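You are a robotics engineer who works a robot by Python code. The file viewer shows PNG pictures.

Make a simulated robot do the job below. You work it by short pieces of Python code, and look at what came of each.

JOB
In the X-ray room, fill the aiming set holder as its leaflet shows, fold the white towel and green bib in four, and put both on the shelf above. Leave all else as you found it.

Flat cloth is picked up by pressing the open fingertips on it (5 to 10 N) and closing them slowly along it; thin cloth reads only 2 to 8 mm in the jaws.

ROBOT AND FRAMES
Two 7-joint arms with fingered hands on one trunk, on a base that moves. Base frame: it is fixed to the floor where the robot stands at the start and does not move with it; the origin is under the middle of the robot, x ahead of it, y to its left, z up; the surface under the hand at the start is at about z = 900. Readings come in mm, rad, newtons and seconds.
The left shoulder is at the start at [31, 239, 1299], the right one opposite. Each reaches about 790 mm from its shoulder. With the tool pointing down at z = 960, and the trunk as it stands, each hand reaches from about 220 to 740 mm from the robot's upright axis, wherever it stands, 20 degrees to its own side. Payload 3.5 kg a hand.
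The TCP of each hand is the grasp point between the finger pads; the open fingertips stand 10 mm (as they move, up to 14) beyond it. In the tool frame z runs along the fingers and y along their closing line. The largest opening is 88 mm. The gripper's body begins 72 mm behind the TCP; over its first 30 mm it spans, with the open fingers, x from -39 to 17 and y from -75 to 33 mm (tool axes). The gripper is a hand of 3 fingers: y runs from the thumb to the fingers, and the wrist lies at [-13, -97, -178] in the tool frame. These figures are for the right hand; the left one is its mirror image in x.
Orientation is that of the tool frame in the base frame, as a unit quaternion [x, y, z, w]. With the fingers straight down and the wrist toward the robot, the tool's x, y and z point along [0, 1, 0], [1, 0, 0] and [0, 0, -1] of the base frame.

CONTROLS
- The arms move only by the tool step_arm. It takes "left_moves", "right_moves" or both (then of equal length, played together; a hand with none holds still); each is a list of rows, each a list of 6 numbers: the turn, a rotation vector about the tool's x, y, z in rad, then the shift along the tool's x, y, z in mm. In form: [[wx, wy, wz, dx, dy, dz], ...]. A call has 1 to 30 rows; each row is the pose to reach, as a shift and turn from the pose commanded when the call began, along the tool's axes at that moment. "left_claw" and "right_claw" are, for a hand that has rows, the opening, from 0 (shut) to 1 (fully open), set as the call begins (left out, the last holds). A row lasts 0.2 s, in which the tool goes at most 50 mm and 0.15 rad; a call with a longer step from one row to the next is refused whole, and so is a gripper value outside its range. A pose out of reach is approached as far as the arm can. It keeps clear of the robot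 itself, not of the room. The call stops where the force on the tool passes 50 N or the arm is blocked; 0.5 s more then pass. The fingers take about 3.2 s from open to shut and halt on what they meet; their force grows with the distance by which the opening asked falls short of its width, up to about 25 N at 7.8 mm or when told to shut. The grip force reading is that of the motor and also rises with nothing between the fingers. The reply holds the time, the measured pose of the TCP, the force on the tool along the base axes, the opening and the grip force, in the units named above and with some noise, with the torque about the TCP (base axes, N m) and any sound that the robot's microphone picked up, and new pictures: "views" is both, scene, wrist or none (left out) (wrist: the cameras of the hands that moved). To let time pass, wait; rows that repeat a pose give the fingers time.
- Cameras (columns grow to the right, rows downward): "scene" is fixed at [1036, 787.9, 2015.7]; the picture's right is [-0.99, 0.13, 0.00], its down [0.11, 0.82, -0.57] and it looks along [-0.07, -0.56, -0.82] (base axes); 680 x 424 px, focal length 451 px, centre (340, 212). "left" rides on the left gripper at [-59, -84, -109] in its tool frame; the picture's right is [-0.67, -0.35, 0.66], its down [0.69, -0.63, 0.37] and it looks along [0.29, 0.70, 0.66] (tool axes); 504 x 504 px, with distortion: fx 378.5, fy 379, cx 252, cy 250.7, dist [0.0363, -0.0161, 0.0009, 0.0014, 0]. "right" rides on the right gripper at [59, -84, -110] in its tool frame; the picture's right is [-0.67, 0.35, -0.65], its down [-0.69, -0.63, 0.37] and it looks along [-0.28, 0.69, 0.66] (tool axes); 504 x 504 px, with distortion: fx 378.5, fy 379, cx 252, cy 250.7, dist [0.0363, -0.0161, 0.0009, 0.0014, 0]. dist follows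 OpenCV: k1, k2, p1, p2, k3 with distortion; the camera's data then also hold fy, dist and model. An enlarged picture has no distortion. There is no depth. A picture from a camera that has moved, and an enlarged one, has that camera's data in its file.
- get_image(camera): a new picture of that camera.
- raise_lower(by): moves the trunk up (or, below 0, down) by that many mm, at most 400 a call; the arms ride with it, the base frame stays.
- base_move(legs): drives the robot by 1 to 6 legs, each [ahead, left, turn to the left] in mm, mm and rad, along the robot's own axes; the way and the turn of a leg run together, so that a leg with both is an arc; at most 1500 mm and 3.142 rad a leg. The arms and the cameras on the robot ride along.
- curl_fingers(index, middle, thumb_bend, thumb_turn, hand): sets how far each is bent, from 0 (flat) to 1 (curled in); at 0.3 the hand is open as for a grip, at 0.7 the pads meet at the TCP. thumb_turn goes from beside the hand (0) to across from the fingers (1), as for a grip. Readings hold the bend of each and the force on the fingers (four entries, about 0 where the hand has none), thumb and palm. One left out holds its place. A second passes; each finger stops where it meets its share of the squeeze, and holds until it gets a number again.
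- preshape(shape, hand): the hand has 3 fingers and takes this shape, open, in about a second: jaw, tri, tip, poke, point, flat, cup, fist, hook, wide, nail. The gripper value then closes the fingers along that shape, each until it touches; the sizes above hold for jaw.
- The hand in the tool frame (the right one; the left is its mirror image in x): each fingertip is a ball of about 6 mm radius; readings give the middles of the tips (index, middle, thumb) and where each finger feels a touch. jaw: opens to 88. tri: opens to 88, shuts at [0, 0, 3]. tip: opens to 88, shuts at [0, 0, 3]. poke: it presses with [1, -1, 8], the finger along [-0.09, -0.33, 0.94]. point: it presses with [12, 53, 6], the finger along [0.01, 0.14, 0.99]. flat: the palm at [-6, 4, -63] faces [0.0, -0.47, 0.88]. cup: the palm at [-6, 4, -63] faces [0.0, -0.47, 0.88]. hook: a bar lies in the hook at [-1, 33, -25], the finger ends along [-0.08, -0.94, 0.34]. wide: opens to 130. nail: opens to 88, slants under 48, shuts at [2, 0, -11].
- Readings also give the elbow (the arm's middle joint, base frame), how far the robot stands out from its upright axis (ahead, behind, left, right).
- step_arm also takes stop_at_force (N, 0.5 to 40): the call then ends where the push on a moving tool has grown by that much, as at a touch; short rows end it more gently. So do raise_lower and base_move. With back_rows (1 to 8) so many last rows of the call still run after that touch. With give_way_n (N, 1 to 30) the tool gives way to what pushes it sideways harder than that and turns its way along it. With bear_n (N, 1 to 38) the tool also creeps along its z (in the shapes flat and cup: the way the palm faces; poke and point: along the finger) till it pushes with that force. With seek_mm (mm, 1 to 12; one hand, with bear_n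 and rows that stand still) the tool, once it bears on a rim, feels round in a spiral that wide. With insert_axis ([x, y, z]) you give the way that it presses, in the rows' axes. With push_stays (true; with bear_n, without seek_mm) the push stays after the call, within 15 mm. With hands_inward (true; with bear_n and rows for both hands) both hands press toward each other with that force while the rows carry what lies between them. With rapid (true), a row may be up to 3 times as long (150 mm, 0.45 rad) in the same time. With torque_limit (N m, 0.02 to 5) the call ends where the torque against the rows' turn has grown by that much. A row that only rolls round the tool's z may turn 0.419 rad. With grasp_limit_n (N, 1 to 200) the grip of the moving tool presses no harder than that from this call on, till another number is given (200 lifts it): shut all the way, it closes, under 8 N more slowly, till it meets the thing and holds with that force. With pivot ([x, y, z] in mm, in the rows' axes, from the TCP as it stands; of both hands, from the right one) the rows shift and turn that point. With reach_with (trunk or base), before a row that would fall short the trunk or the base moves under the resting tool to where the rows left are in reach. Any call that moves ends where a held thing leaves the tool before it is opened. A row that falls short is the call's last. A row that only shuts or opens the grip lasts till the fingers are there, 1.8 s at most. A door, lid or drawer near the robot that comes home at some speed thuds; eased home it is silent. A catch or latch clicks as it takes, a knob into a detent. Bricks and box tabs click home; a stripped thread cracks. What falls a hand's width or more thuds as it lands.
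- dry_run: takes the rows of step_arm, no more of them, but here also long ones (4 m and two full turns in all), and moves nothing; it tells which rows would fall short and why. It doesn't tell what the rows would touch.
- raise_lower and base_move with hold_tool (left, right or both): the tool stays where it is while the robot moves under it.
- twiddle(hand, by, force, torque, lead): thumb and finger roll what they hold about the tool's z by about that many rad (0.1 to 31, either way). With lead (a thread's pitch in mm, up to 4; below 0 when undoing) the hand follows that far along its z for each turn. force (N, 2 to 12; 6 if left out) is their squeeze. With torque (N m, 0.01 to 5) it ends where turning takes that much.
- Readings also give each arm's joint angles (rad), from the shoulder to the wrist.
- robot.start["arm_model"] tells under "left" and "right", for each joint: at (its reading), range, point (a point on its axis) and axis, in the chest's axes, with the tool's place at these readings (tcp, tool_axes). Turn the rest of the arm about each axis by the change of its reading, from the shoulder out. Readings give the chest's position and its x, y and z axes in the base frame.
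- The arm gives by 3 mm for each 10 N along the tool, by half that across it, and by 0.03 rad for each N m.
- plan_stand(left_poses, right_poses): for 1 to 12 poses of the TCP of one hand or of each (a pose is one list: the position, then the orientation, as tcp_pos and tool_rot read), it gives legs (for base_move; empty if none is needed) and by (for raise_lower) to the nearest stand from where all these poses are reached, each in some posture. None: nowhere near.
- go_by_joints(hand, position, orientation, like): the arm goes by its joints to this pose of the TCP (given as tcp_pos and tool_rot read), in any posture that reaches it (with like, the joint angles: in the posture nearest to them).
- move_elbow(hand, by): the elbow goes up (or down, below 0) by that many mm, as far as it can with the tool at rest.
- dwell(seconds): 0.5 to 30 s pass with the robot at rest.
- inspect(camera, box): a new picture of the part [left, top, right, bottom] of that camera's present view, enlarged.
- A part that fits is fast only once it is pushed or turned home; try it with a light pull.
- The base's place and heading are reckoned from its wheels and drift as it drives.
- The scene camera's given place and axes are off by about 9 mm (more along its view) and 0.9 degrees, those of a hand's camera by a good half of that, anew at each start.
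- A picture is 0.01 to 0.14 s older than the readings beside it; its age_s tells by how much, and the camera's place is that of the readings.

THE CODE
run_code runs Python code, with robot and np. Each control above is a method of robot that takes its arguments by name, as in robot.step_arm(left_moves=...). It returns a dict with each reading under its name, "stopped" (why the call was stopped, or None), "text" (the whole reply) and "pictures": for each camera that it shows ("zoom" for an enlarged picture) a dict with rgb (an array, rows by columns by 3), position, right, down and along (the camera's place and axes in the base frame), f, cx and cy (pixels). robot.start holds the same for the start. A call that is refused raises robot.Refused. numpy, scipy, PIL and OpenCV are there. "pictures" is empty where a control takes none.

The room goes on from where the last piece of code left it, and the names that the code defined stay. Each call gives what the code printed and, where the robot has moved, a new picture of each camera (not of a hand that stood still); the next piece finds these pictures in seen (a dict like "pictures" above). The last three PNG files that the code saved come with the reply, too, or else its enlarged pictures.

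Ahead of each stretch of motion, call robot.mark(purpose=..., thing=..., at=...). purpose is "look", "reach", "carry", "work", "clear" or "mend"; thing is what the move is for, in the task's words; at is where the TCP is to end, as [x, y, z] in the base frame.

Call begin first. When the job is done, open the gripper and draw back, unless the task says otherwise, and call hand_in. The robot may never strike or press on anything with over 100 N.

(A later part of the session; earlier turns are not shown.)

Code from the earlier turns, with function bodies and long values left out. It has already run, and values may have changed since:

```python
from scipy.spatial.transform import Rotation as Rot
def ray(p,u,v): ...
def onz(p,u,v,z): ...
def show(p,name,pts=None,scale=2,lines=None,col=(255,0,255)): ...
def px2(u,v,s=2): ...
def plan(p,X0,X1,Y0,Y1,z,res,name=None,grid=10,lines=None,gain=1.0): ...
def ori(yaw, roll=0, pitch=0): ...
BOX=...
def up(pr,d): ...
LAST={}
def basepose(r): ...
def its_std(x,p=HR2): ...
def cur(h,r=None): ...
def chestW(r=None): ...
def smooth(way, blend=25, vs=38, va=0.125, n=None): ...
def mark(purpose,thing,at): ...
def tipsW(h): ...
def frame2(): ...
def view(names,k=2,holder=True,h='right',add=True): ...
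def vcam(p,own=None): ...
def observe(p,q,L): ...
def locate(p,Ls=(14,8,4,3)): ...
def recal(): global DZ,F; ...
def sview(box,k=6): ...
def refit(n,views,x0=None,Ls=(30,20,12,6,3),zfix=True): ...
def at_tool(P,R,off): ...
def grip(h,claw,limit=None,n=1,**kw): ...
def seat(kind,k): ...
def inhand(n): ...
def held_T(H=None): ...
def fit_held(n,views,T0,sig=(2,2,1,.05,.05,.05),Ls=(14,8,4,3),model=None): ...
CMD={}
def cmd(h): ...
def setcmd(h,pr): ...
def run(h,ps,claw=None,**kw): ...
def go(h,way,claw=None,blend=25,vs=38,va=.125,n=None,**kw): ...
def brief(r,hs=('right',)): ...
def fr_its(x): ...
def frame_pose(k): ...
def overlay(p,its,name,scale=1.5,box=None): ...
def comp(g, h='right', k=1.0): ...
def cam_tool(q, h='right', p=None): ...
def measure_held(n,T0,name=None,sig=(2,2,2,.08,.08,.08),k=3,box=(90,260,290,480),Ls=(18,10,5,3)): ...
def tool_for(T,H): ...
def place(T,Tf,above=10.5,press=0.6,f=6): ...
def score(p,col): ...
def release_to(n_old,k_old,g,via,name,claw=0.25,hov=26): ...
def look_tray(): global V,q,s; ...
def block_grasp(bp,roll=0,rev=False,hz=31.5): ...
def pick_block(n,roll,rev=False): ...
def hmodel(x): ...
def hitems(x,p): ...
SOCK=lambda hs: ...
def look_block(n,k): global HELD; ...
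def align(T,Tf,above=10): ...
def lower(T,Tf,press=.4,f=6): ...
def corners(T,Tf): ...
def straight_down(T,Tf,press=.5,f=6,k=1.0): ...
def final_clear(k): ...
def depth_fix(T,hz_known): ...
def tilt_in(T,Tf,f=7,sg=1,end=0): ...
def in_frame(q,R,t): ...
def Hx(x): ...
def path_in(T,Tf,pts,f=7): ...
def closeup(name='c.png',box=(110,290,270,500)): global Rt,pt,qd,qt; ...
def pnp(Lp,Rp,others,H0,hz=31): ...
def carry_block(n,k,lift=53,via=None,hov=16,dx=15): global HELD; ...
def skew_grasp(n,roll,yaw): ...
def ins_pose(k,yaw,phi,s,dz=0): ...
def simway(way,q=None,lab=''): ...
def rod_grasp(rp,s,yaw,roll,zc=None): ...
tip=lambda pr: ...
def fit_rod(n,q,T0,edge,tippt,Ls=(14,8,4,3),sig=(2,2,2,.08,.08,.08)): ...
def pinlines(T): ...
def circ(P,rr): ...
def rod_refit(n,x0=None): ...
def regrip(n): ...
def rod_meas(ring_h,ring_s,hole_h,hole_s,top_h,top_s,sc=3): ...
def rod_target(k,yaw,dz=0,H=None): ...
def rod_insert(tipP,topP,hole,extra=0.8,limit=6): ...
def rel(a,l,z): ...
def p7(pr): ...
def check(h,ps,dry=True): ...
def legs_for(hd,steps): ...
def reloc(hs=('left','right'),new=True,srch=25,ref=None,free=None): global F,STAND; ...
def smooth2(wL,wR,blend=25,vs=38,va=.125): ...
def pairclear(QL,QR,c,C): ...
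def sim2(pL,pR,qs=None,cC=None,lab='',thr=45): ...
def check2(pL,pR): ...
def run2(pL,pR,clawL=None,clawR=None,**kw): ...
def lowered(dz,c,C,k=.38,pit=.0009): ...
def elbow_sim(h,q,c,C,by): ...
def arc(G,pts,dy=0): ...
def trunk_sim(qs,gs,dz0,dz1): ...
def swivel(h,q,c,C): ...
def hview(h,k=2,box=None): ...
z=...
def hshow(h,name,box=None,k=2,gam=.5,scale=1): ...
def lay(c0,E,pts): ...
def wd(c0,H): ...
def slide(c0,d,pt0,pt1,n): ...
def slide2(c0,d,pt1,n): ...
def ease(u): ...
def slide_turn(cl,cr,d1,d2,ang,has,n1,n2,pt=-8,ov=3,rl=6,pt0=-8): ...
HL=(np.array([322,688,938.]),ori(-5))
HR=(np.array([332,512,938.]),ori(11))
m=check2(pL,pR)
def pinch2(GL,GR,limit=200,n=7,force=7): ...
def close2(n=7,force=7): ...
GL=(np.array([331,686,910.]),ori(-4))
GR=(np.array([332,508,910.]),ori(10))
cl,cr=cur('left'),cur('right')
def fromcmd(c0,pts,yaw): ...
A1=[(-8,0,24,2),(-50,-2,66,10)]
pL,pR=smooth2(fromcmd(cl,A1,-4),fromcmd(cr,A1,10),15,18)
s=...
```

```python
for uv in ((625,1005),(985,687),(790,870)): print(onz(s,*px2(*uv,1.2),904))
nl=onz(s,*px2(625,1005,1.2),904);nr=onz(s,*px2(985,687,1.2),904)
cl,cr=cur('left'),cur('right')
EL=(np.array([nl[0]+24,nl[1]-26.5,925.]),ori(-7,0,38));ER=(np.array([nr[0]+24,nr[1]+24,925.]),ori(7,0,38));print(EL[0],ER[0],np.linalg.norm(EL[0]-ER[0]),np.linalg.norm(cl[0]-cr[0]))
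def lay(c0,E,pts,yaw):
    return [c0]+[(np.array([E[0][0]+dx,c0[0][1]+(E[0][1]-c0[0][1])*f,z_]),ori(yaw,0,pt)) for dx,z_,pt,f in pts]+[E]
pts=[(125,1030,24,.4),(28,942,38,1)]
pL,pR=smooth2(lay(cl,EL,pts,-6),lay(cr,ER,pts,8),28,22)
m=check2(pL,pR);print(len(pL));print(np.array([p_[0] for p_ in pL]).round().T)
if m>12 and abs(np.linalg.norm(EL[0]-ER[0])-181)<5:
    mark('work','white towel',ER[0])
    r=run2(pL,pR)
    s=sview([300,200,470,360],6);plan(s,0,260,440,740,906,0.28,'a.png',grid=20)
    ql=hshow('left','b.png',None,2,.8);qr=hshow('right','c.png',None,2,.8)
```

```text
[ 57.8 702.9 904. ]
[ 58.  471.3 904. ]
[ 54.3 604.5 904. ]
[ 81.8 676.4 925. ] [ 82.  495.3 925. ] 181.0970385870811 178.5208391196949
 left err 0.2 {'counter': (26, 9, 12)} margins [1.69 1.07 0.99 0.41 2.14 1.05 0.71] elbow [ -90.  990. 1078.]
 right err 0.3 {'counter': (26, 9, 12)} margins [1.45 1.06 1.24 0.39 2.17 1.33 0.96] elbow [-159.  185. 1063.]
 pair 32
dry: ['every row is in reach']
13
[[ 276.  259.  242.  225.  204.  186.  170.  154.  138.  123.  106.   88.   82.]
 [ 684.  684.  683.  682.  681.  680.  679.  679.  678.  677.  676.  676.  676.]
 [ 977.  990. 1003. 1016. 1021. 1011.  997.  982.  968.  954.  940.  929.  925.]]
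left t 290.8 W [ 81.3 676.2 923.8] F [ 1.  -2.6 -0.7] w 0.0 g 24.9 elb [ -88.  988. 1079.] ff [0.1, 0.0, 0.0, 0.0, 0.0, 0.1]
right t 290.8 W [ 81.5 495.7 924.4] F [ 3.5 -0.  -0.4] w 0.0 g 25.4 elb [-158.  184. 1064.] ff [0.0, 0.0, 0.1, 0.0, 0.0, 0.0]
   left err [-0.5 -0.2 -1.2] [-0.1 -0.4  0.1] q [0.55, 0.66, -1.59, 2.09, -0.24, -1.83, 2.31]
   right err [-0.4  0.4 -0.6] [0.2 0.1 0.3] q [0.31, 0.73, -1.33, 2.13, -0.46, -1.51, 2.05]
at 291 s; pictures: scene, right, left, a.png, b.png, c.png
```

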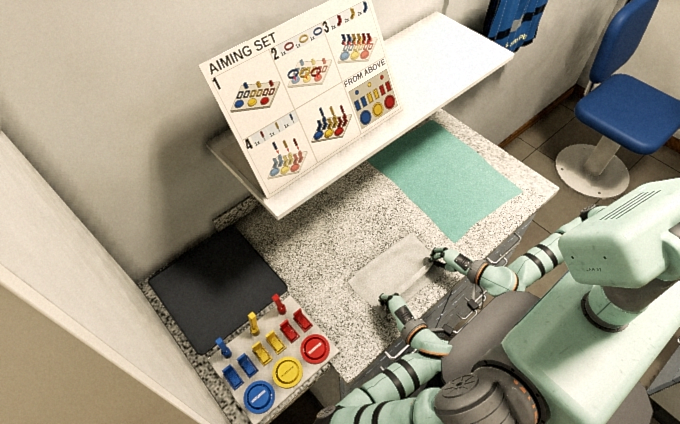

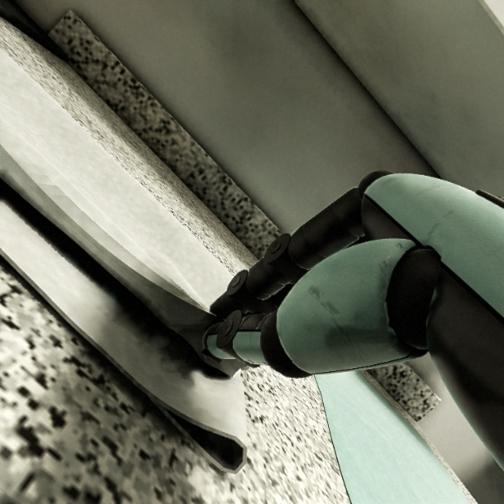

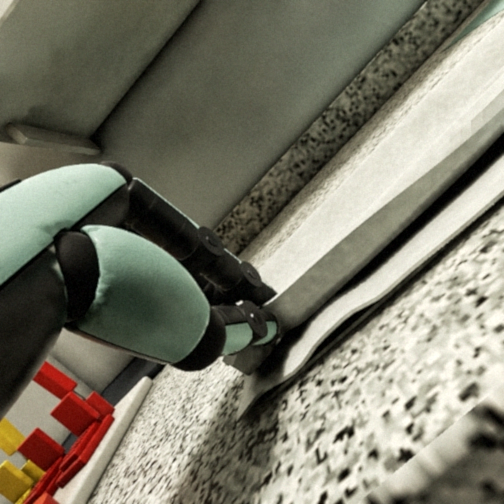

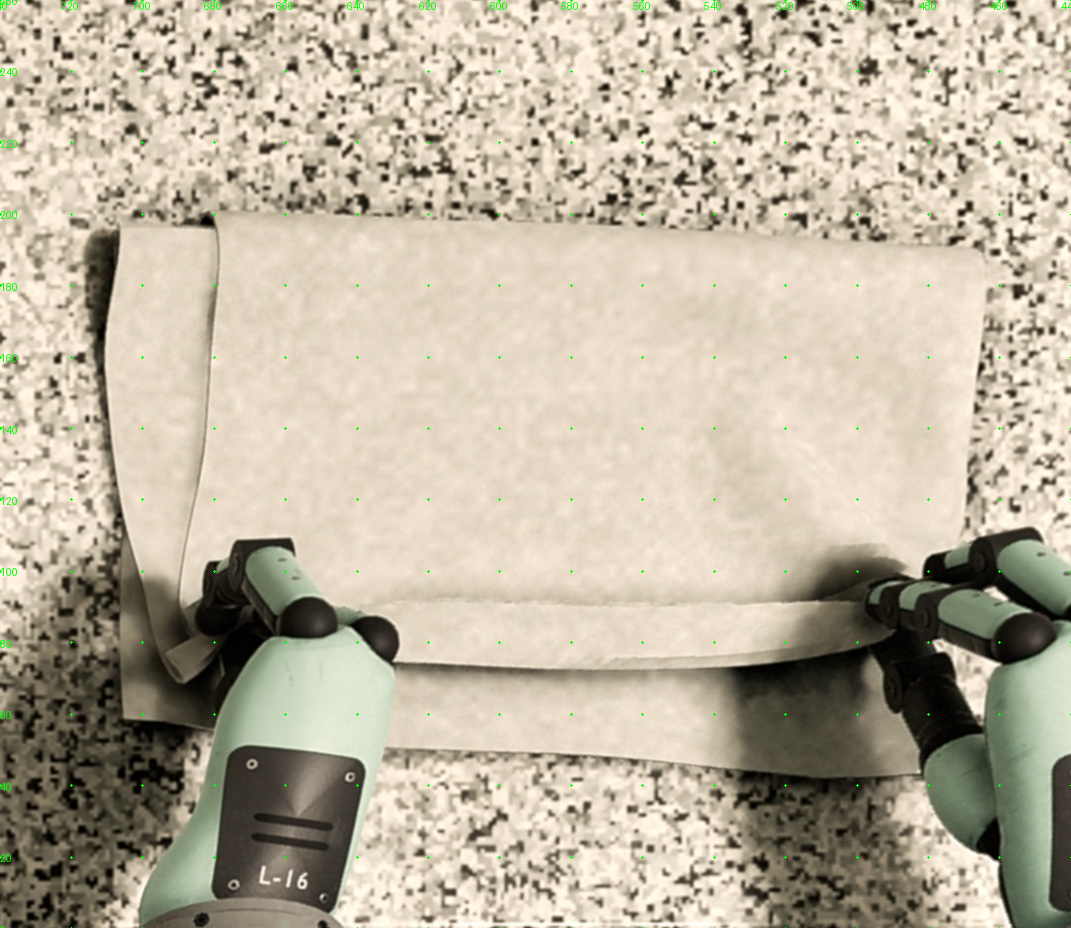

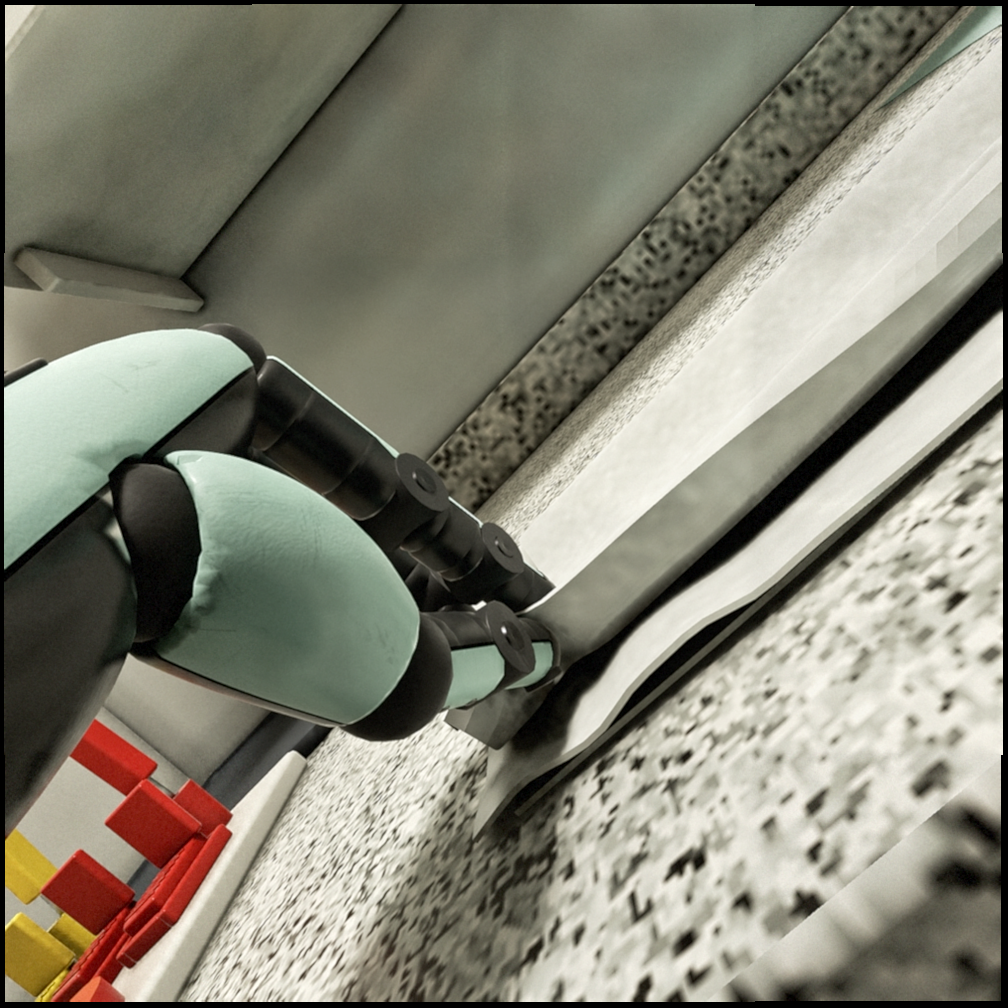

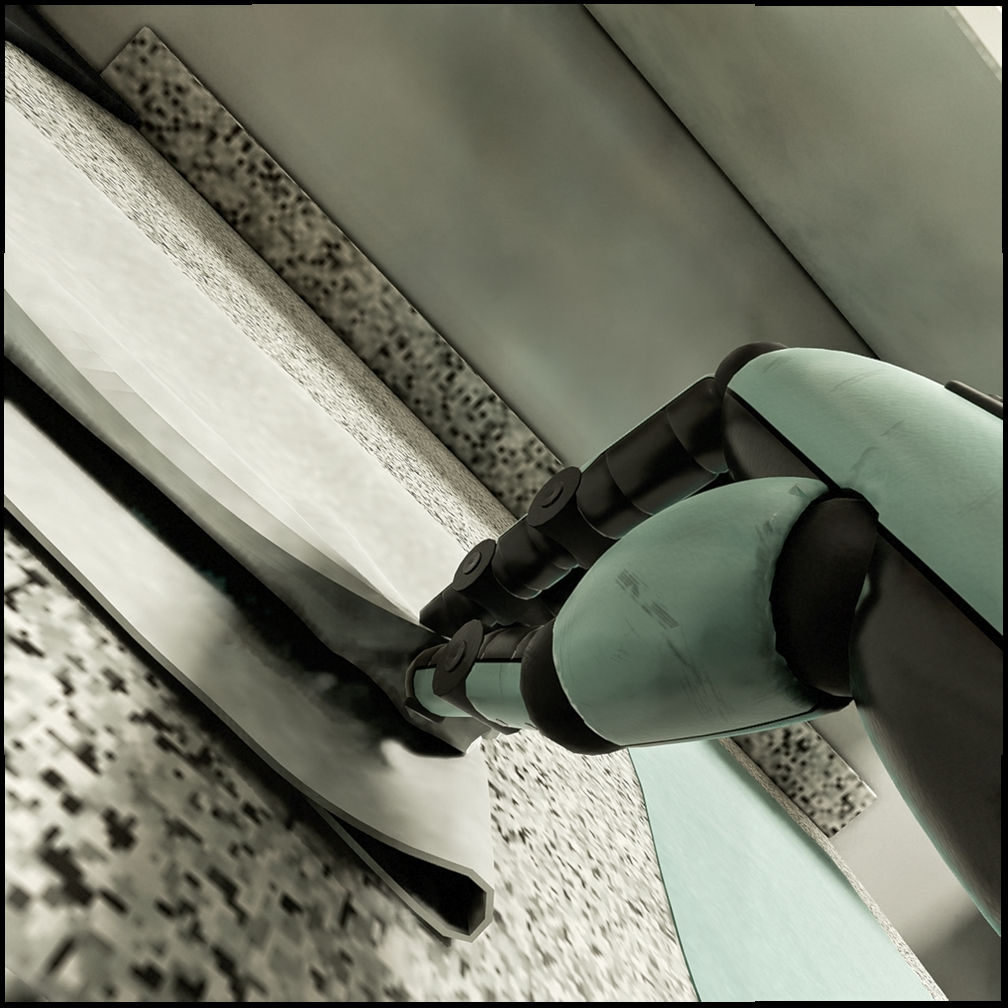

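```python
mark('clear','white towel',ER[0]+[-35,0,25])
cl,cr=cmd('left'),cmd('right')
st=[(0,0),(0,1),(-1,3),(-2,5),(-5,6),(-12,8),(-22,12),(-31,18),(-35,22)]
r=run2([(cl[0]+[a,0,b],cl[1]) for a,b in st],[(cr[0]+[a,0,b],cr[1]) for a,b in st],0.34,0.34)
s=sview([300,200,470,360],6);plan(s,0,260,440,740,906,0.28,'a.png',grid=20)
ql=hshow('left','b.png',None,2,.8);qr=hshow('right','c.png',None,2,.8)
```

```text
left t 294.3 W [ 45.7 676.2 946.4] F [ 1.4 -0.1 -0.3] w 30.3 g 0.1 elb [-108.  994. 1069.] ff [0.0, 0.1, 0.1, 0.1, 0.0, 0.1]
right t 294.3 W [ 47.  495.  946.6] F [ 2.8 -1.6 -1.2] w 29.6 g 0.0 elb [-178.  177. 1063.] ff [0.1, 0.1, 0.0, 0.0, 0.0, 0.1]
   left err [-1.1 -0.2 -0.6] [ 0.  -0.4  0.2] q [0.48, 0.67, -1.59, 2.22, -0.27, -1.93, 2.26]
   right err [ 0.1 -0.3 -0.4] [0.3 0.  0.3] q [0.24, 0.75, -1.35, 2.26, -0.48, -1.59, 2.01]
at 294 s; pictures: scene, right, left, a.png, b.png, c.png
```

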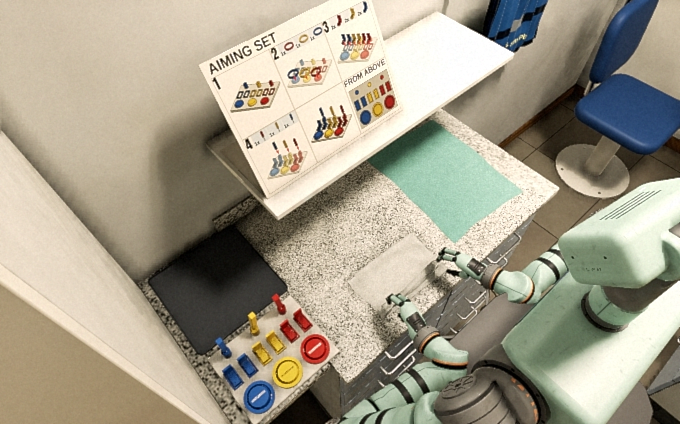

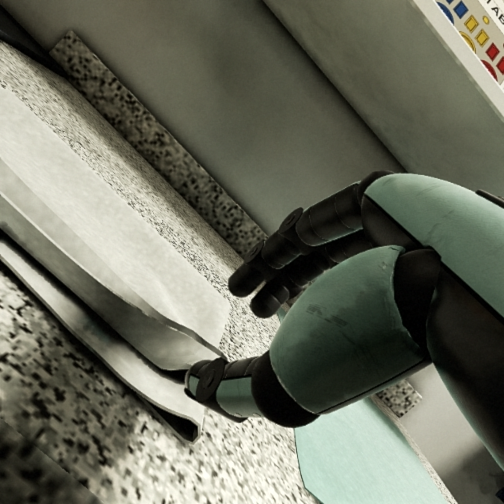

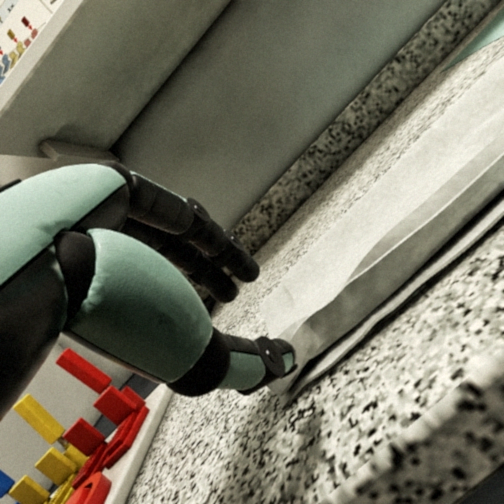

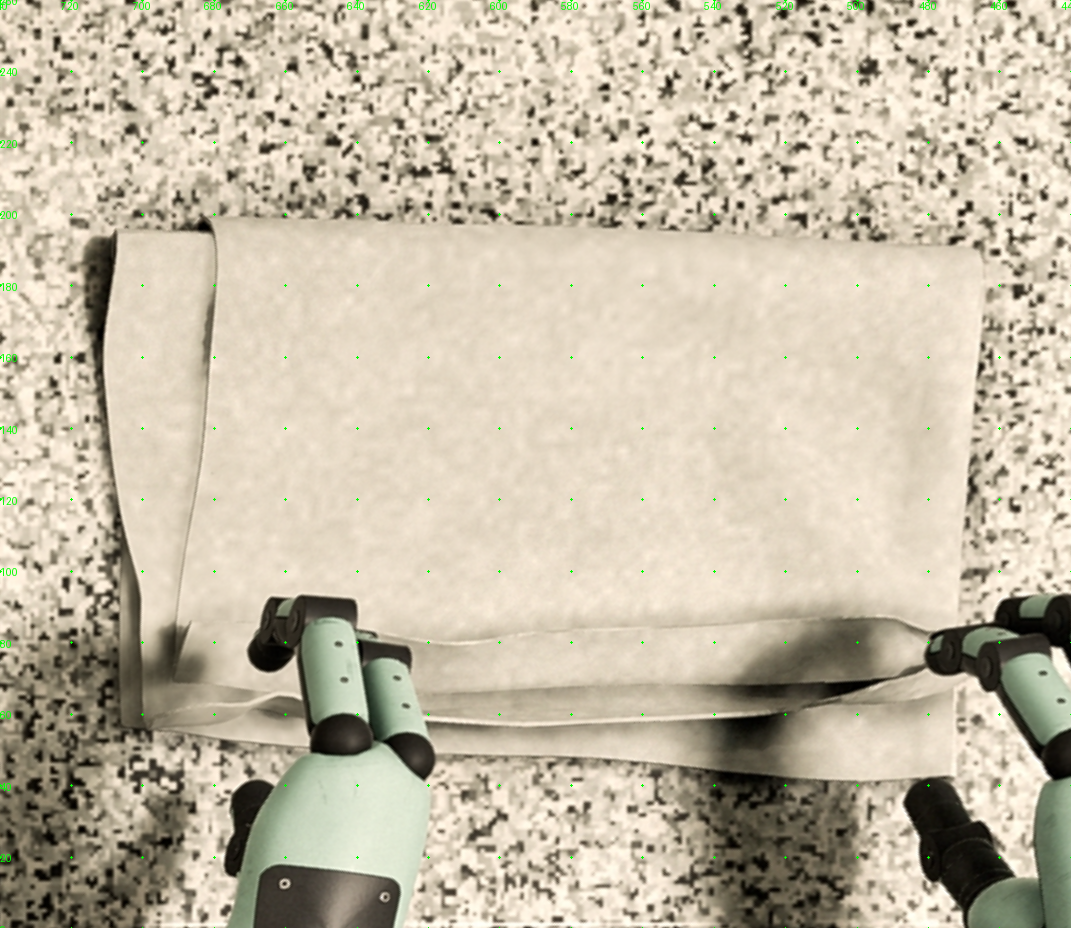

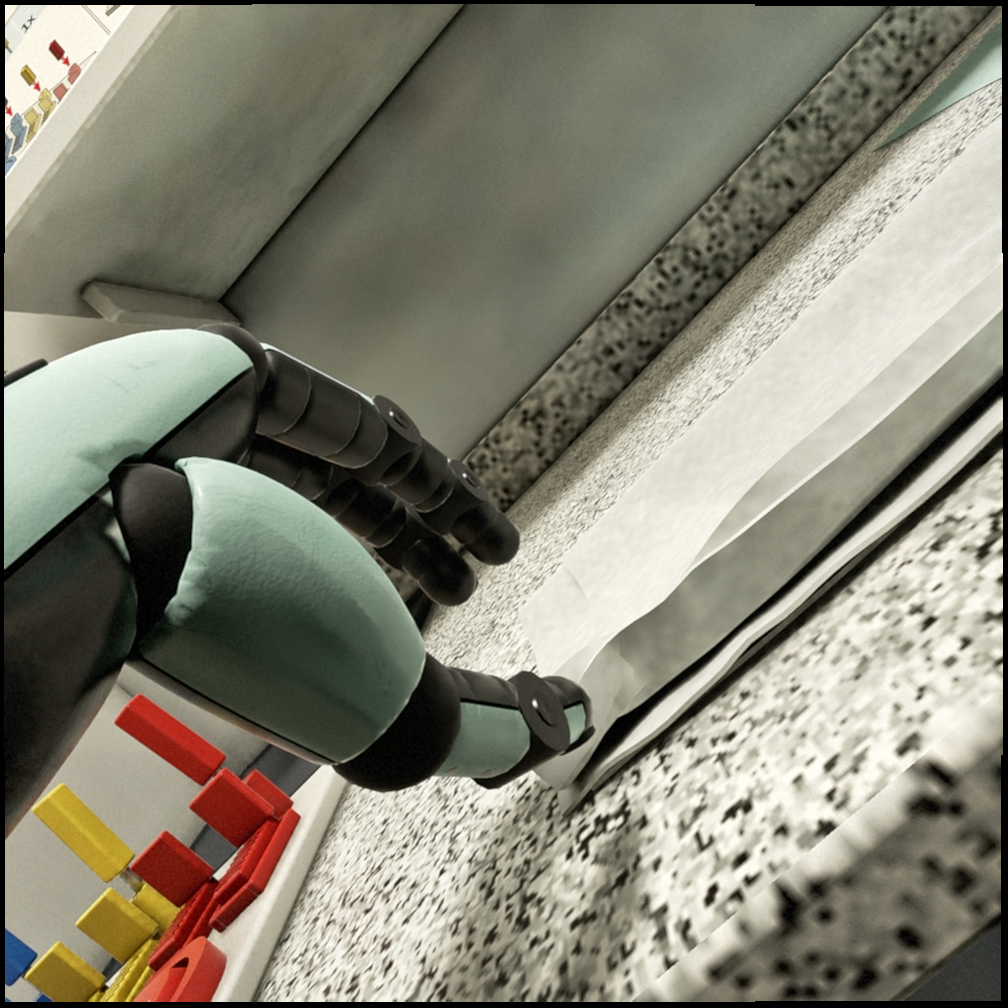

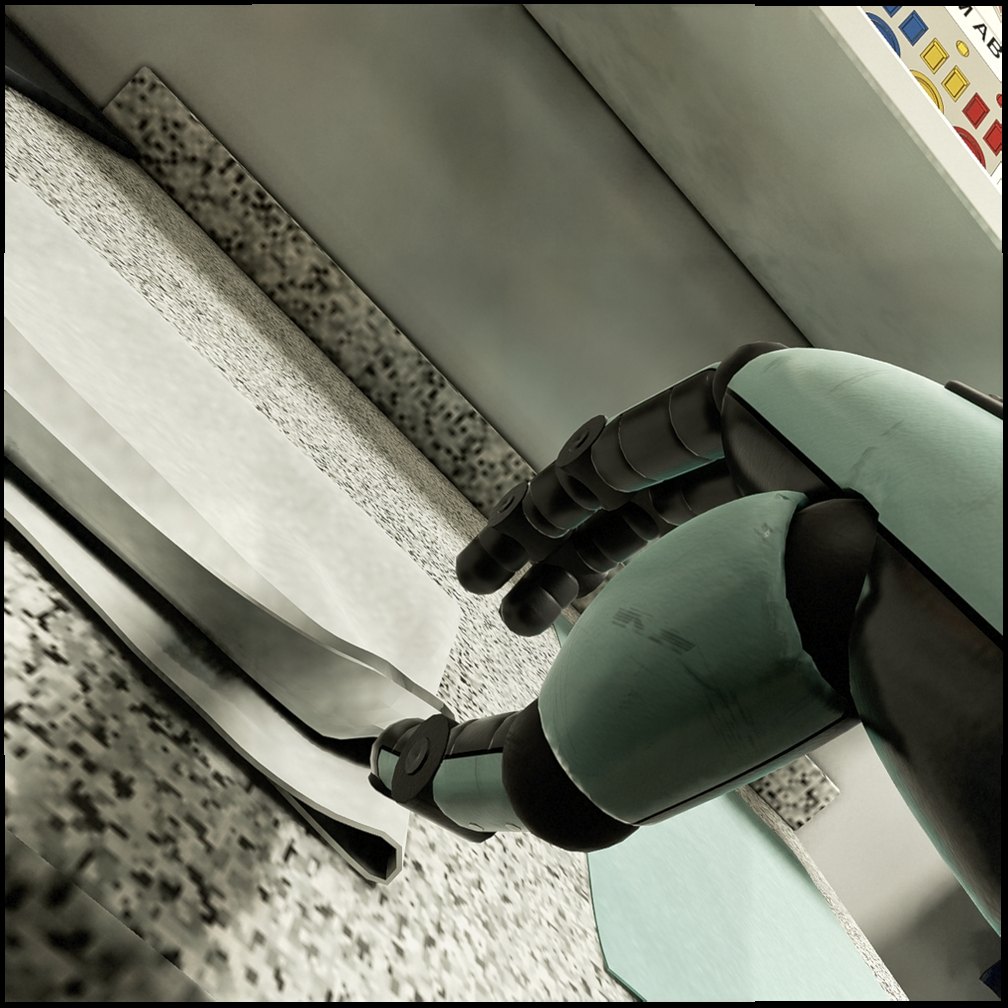

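```python
bp,hd=basepose(LAST['r']);print(bp,hd)
mark('reach','green bib',[449,89,910])
r=robot.base_move(legs=legs_for(hd,[(-2,222-bp[1],-hd)]));brief(r,('left','right'));print(basepose(r))
pics=reloc()
s=sview([330,80,570,300],4);plan(s,0,520,0,480,902,0.5,'a.png',grid=20)
```

```text
[-267.1  598.8] -0.544979914515171
left t 296.5 W [ 43.1 294.7 946.9] F [ 2.2 -0.1 -1.2] w 30.3 g 0.1 elb [-110.  618. 1070.] ff [0.0, 0.0, 0.0, 0.1, 0.0, 0.0]
right t 296.5 W [ 43.2 113.5 946.4] F [ 1.3 -1.6 -1. ] w 29.6 g 0.1 elb [-184. -198. 1062.] ff [0.0, 0.0, 0.0, 0.0, 0.0, 0.0]
(array([-268.1,  224. ]), np.float64(-0.7741630325675005))
matches [33, 27]
stand [ 1.7 -9.6] -0.7 -> [-1.2 -7.5] -0.43 med 0.1 [[0.1, -0.3, 0.2], [-0.4, 0.1, -0.2]]
matches [33, 28]
stand [-1.2 -7.5] -0.43 -> [-1.1 -7.6] -0.45 med 0.09 [[0.1, -0.3, 0.2], [-0.3, -0.1, -0.3]]
(array([-268.9,  223.5]), np.float64(-0.5190758569514144))
at 296 s; pictures: scene, right, left, a.png
```

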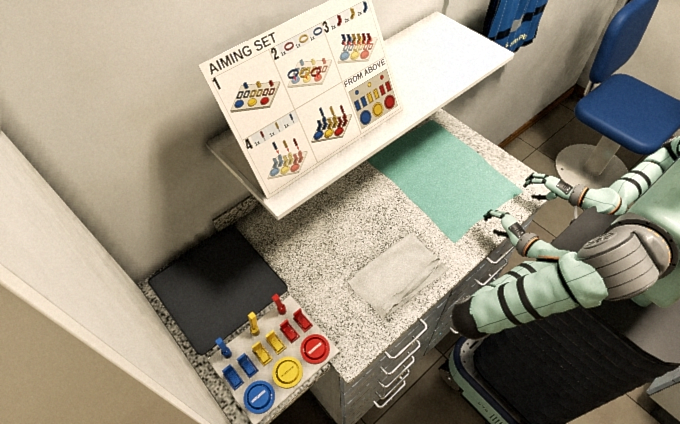

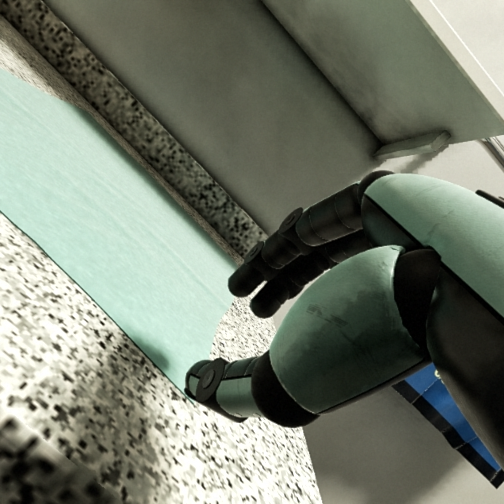

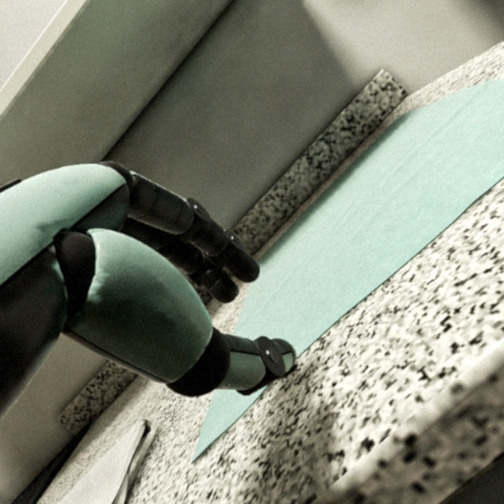

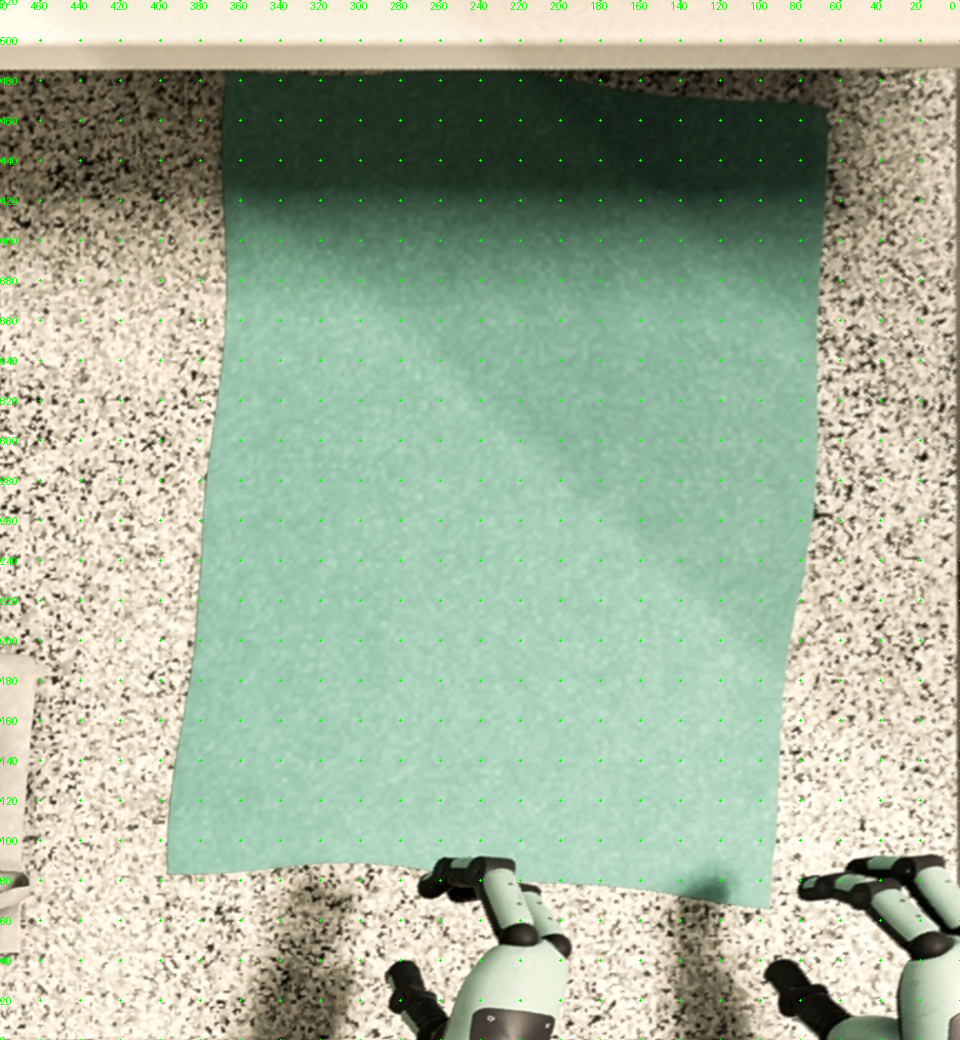

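```python
qr=hshow('right','a.png',[340,80,504,220],6,.8)
ql=hshow('left','b.png',None,2,.8)
```

```text
at 296 s; pictures: a.png, b.png
```

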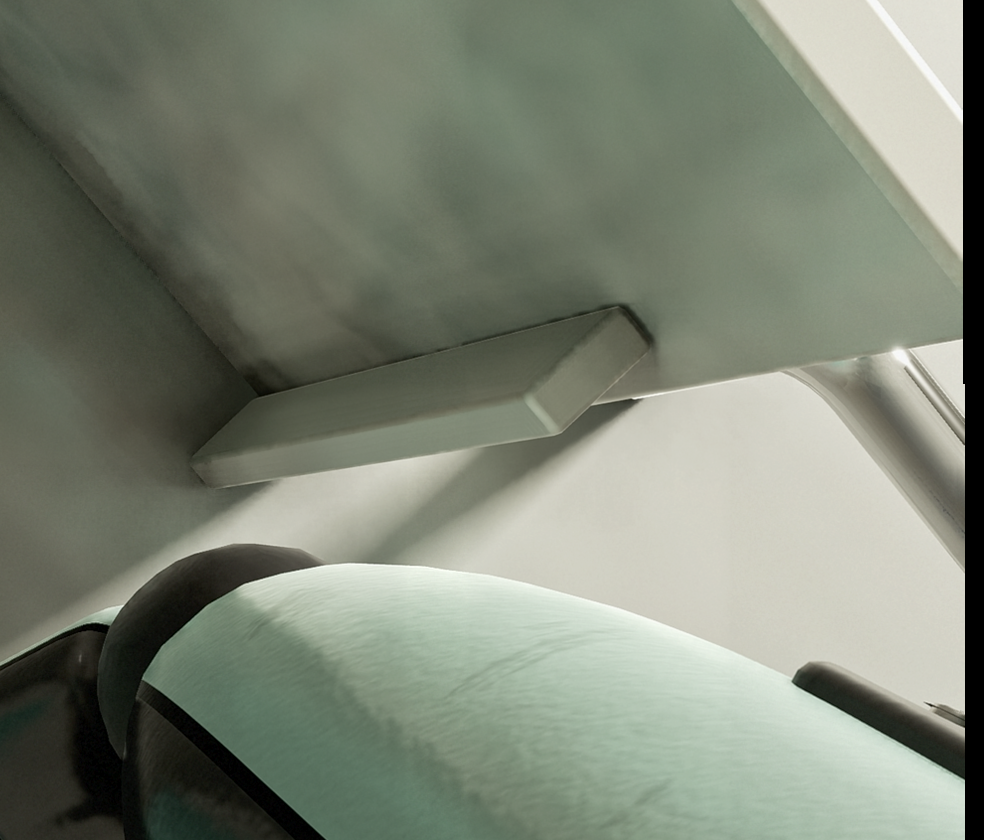

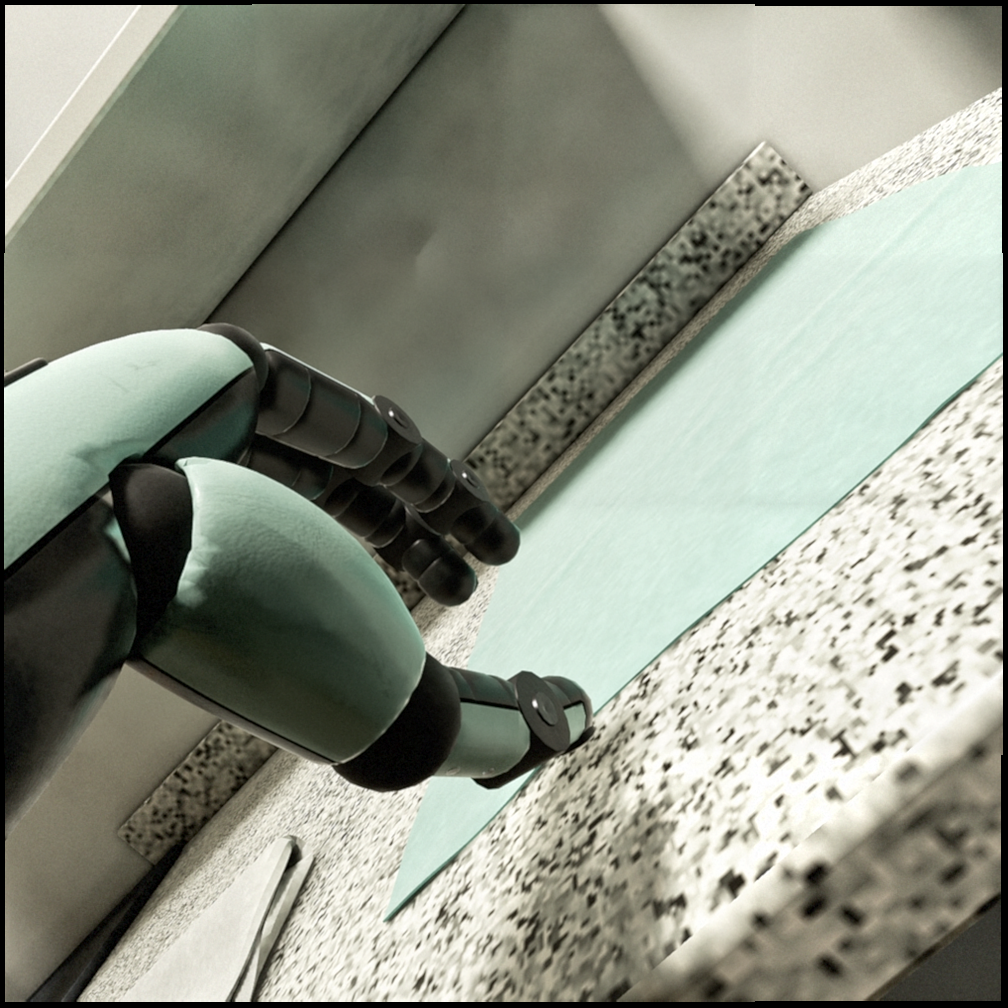

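```python
a=onz(qr,620,305,1209);b=onz(qr,260,395,1209);b2=onz(qr,652,345,1209);print(a,b,b2)
o,d=ray(qr,530,397);t=np.linalg.lstsq(d[:2,None],(a-o)[:2],rcond=None)[0][0];print(o+d*t)
BOX['bracket']=([a[0]-5,b2[1]-3,(o+d*t)[2]-3],[575,a[1]+3,1209]);BOX['towel']=([40,465,900],[202,712,925])
c,C=chestW()
def lowered(dz,c,C):
    f=C[:,0].copy();f[2]=0;f/=np.linalg.norm(f);dx=np.interp(-dz,[0,150,195,250],[0,38.5,57,82]);pt=np.interp(-dz,[0,150,195,250],[0,7.3,10.8,15])
    return c+f*dx+[0,0,dz*1.02],Rot.from_rotvec(np.cross([0,0,1.],f)*np.radians(pt)).as_matrix()@C
YW=-4
GL=(np.array([464,345,910.]),ori(YW));GR=(np.array([449,89,910.]),ori(YW))
RL=(np.array([385,348,945.]),ori(YW));RR=(np.array([380,93,945.]),ori(YW))
cl,cr=cur('left'),cur('right')
pL,pR=smooth2([cl,(np.array([200,325,968.]),ori(-5,0,18)),RL],[cr,(np.array([200,100,968.]),ori(0,0,18)),RR],60)
print(check2(pL,pR));qs0=sim2(pL,pR);print([swivel(h,q,c,C) for h,q in zip(('left','right'),qs0)])
def arc(G,pts): return [(G[0]+[dx,-dx*.07,dz],ori(YW,0,pt)) for dx,dz,pt in pts]
A1=[(0,0,0),(-10,22,2),(-55,62,14),(-100,106,22)];A2=[A1[-1],(-170,150,30),(-310,40,38),(-335,14,38)]
for DZ_ in (-130,-150):
    qs,cC=trunk_sim(qs0,(RL,RR),0,DZ_)
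    qs=sim2(*smooth2([RL,up(GL,22),GL],[RR,up(GR,22),GR]),qs,cC,'reach')
    qs=sim2(*smooth2(arc(GL,A1),arc(GR,A1)),qs,cC,'lift')
    sim2(*smooth2(arc(GL,A2),arc(GR,A2)),qs,cC,'lay-low')
```

```text
[ 374.4   24.  1209. ] [ 565.1   24.5 1209. ] [ 374.6   13.3 1209. ]
[ 374.    22.9 1184.1]
 left err 0.2 {'shelf': (30, 3, 10)} margins [1.66 0.87 1.01 0.35 1.65 0.97 0.76] elbow [  52.  500. 1218.]
 right err 0.3 {'shelf': (30, 3, 10)} margins [1.42 0.74 1.25 0.32 1.97 1.28 1.02] elbow [  34.  -48. 1175.]
 pair 45
dry: ['every row is in reach']
30
 left err 0.2 {'shelf': (30, 3, 10)} margins [1.66 0.87 1.01 0.35 1.65 0.97 0.76] elbow [  52.  500. 1218.]
 right err 0.3 {'shelf': (30, 3, 10)} margins [1.42 0.74 1.25 0.32 1.97 1.28 1.02] elbow [  34.  -48. 1175.]
 pair 45
[(93, 92), (66, 90)]
trunk-130 left err 0.0 {'shelf': (30, 3, 0)} margins [1.48 1.19 1.26 1.22 1.5  1.65 1.7 ] elbow [  83.  565. 1156.]
trunk-130 right err 0.0 {'shelf': (30, 3, 0)} margins [1.73 0.97 1.77 1.25 1.73 1.21 1.62] elbow [  72. -102. 1072.]
trunk-130 pair 79
reach left err 0.3 {'shelf': (32, 3, 0)} margins [1.45 0.84 1.26 0.57 1.41 1.66 1.74] elbow [ 102.  466. 1127.]
reach right err 0.3 {'shelf': (32, 3, 0), 'bracket': (40, 3, 2)} margins [1.59 0.78 1.74 0.69 1.74 1.24 1.65] elbow [  90.  -35. 1091.]
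reach pair 80
lift left err 0.4 {'shelf': (32, 3, 3)} margins [1.46 0.9  1.21 0.69 1.44 1.63 1.27] elbow [  56.  617. 1180.]
lift right err 0.3 {'shelf': (35, 3, 2)} margins [1.61 0.81 1.73 0.78 1.83 1.13 1.35] elbow [  53. -145. 1065.]
lift pair 80
lay-low left err 0.3 {'counter': (25, 9, 9)} margins [0.94 0.45 1.21 0.05 1.97 1.03 0.74] elbow [-296.  466.  866.]
lay-low right err 0.4 {'counter': (25, 9, 9)} margins [1.82 1.07 1.29 0.09 2.   0.53 0.79] elbow [ -51. -168.  946.]
lay-low pair 80
trunk-150 left err 0.0 {'shelf': (30, 3, 0)} margins [1.44 1.23 1.27 1.18 1.46 1.6  1.68] elbow [  87.  570. 1146.]
trunk-150 right err 0.0 {'shelf': (30, 3, 0)} margins [1.69 0.99 1.79 1.21 1.68 1.14 1.59] elbow [  79. -105. 1058.]
trunk-150 pair 79
reach left err 0.3 {'shelf': (32, 3, 0)} margins [1.42 0.91 1.28 0.69 1.4  1.61 1.72] elbow [ 108.  482. 1117.]
reach right err 0.3 {'shelf': (32, 3, 0), 'bracket': (40, 3, 2)} margins [1.57 0.82 1.76 0.79 1.69 1.17 1.62] elbow [  95.  -46. 1074.]
reach pair 80
lift left err 0.3 {'shelf': (32, 3, 3)} margins [1.43 0.96 1.24 0.75 1.43 1.59 1.28] elbow [  59.  620. 1168.]
lift right err 0.3 {'shelf': (35, 3, 2)} margins [1.59 0.84 1.76 0.75 1.8  1.06 1.34] elbow [  62. -145. 1053.]
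lift pair 80
lay-low left err 18.9 {'counter': (14, 9, 9)} margins [0.85 0.05 1.23 0.05 1.91 1.06 0.73] elbow [-303.  347.  869.]
lay-low right err 0.4 {'counter': (21, 18, 7)} margins [1.38 0.75 1.58 0.05 1.91 0.47 0.86] elbow [-172. -104.  846.]
lay-low pair 76
at 296 s; pictures: scene
```

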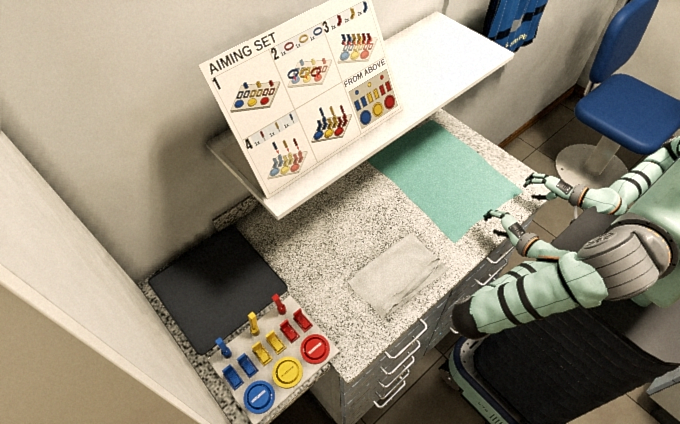

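```python
GL=(np.array([448,345,910.]),ori(YW));GR=(np.array([433,89,910.]),ori(YW))
assert check2(pL,pR)>15
r=run2(pL,pR,0.47,0.47)
r=robot.raise_lower(by=-120,hold_tool='both');brief(r,('left','right'));CMD.clear()
cl,cr=cur('left'),cur('right')
ql,qr=hview('left'),hview('right')
plan(ql,380,540,240,440,902,0.25,'b.png',grid=20,gain=1.6);plan(qr,380,540,20,220,902,0.25,'c.png',grid=20,gain=1.6)
pL,pR=smooth2([cl,(GL[0]+[-8,0,24],GL[1]),up(GL,6)],[cr,(GR[0]+[-8,0,24],GR[1]),up(GR,6)],15,25)
print(check2(pL,pR))
```

```text
left err 0.2 {'shelf': (30, 3, 10)} margins [1.66 0.87 1.01 0.35 1.65 0.97 0.76] elbow [  52.  500. 1218.]
 right err 0.3 {'shelf': (30, 3, 10)} margins [1.42 0.74 1.25 0.32 1.97 1.28 1.02] elbow [  34.  -48. 1175.]
 pair 45
dry: ['every row is in reach']
left t 299.9 W [384.9 351.6 943.6] F [ 0.5  0.5 -0.2] w 41.0 g 0.1 elb [  52.  513. 1212.] ff [0.0, 0.0, 0.0, 0.0, 0.0, 0.1]
right t 299.9 W [380.5  96.6 945.3] F [ 0.5 -1.4 -0.7] w 40.6 g 0.0 elb [  32.  -50. 1172.] ff [0.0, 0.0, 0.1, 0.1, 0.0, 0.1]
   left err [-0.1  3.6 -1.4] [-0.2  0.1  0.1] q [1.21, 0.48, -1.34, 0.89, 1.16, -0.9, 1.09]
   right err [0.5 3.6 0.3] [-0.2 -0.2  0.2] q [1.07, 0.36, -0.94, 0.88, 0.88, -1.15, 1.16]
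left t 302.3 W [384.9 352.  944.9] F [ 0.4 -0.3 -0.1] w 41.0 g 0.0 elb [  78.  570. 1155.] ff [0.0, 0.1, 0.0, 0.0, 0.1, 0.1]
right t 302.3 W [380.2  96.1 946.2] F [ 0.7 -2.2 -0.8] w 40.6 g 0.0 elb [  65.  -98. 1082.] ff [0.0, 0.0, 0.0, 0.0, 0.1, 0.0]
 left err 0.4 {'shelf': (32, 3, 0)} margins [1.51 0.89 1.3  0.73 1.5  1.65 1.73] elbow [  98.  492. 1133.]
 right err 0.4 {'shelf': (31, 3, 0)} margins [1.67 0.83 1.73 0.85 1.76 1.28 1.66] elbow [  82.  -52. 1092.]
 pair 80
dry: ['every row is in reach']
31
at 302 s; pictures: scene, right, left, b.png, c.png
```

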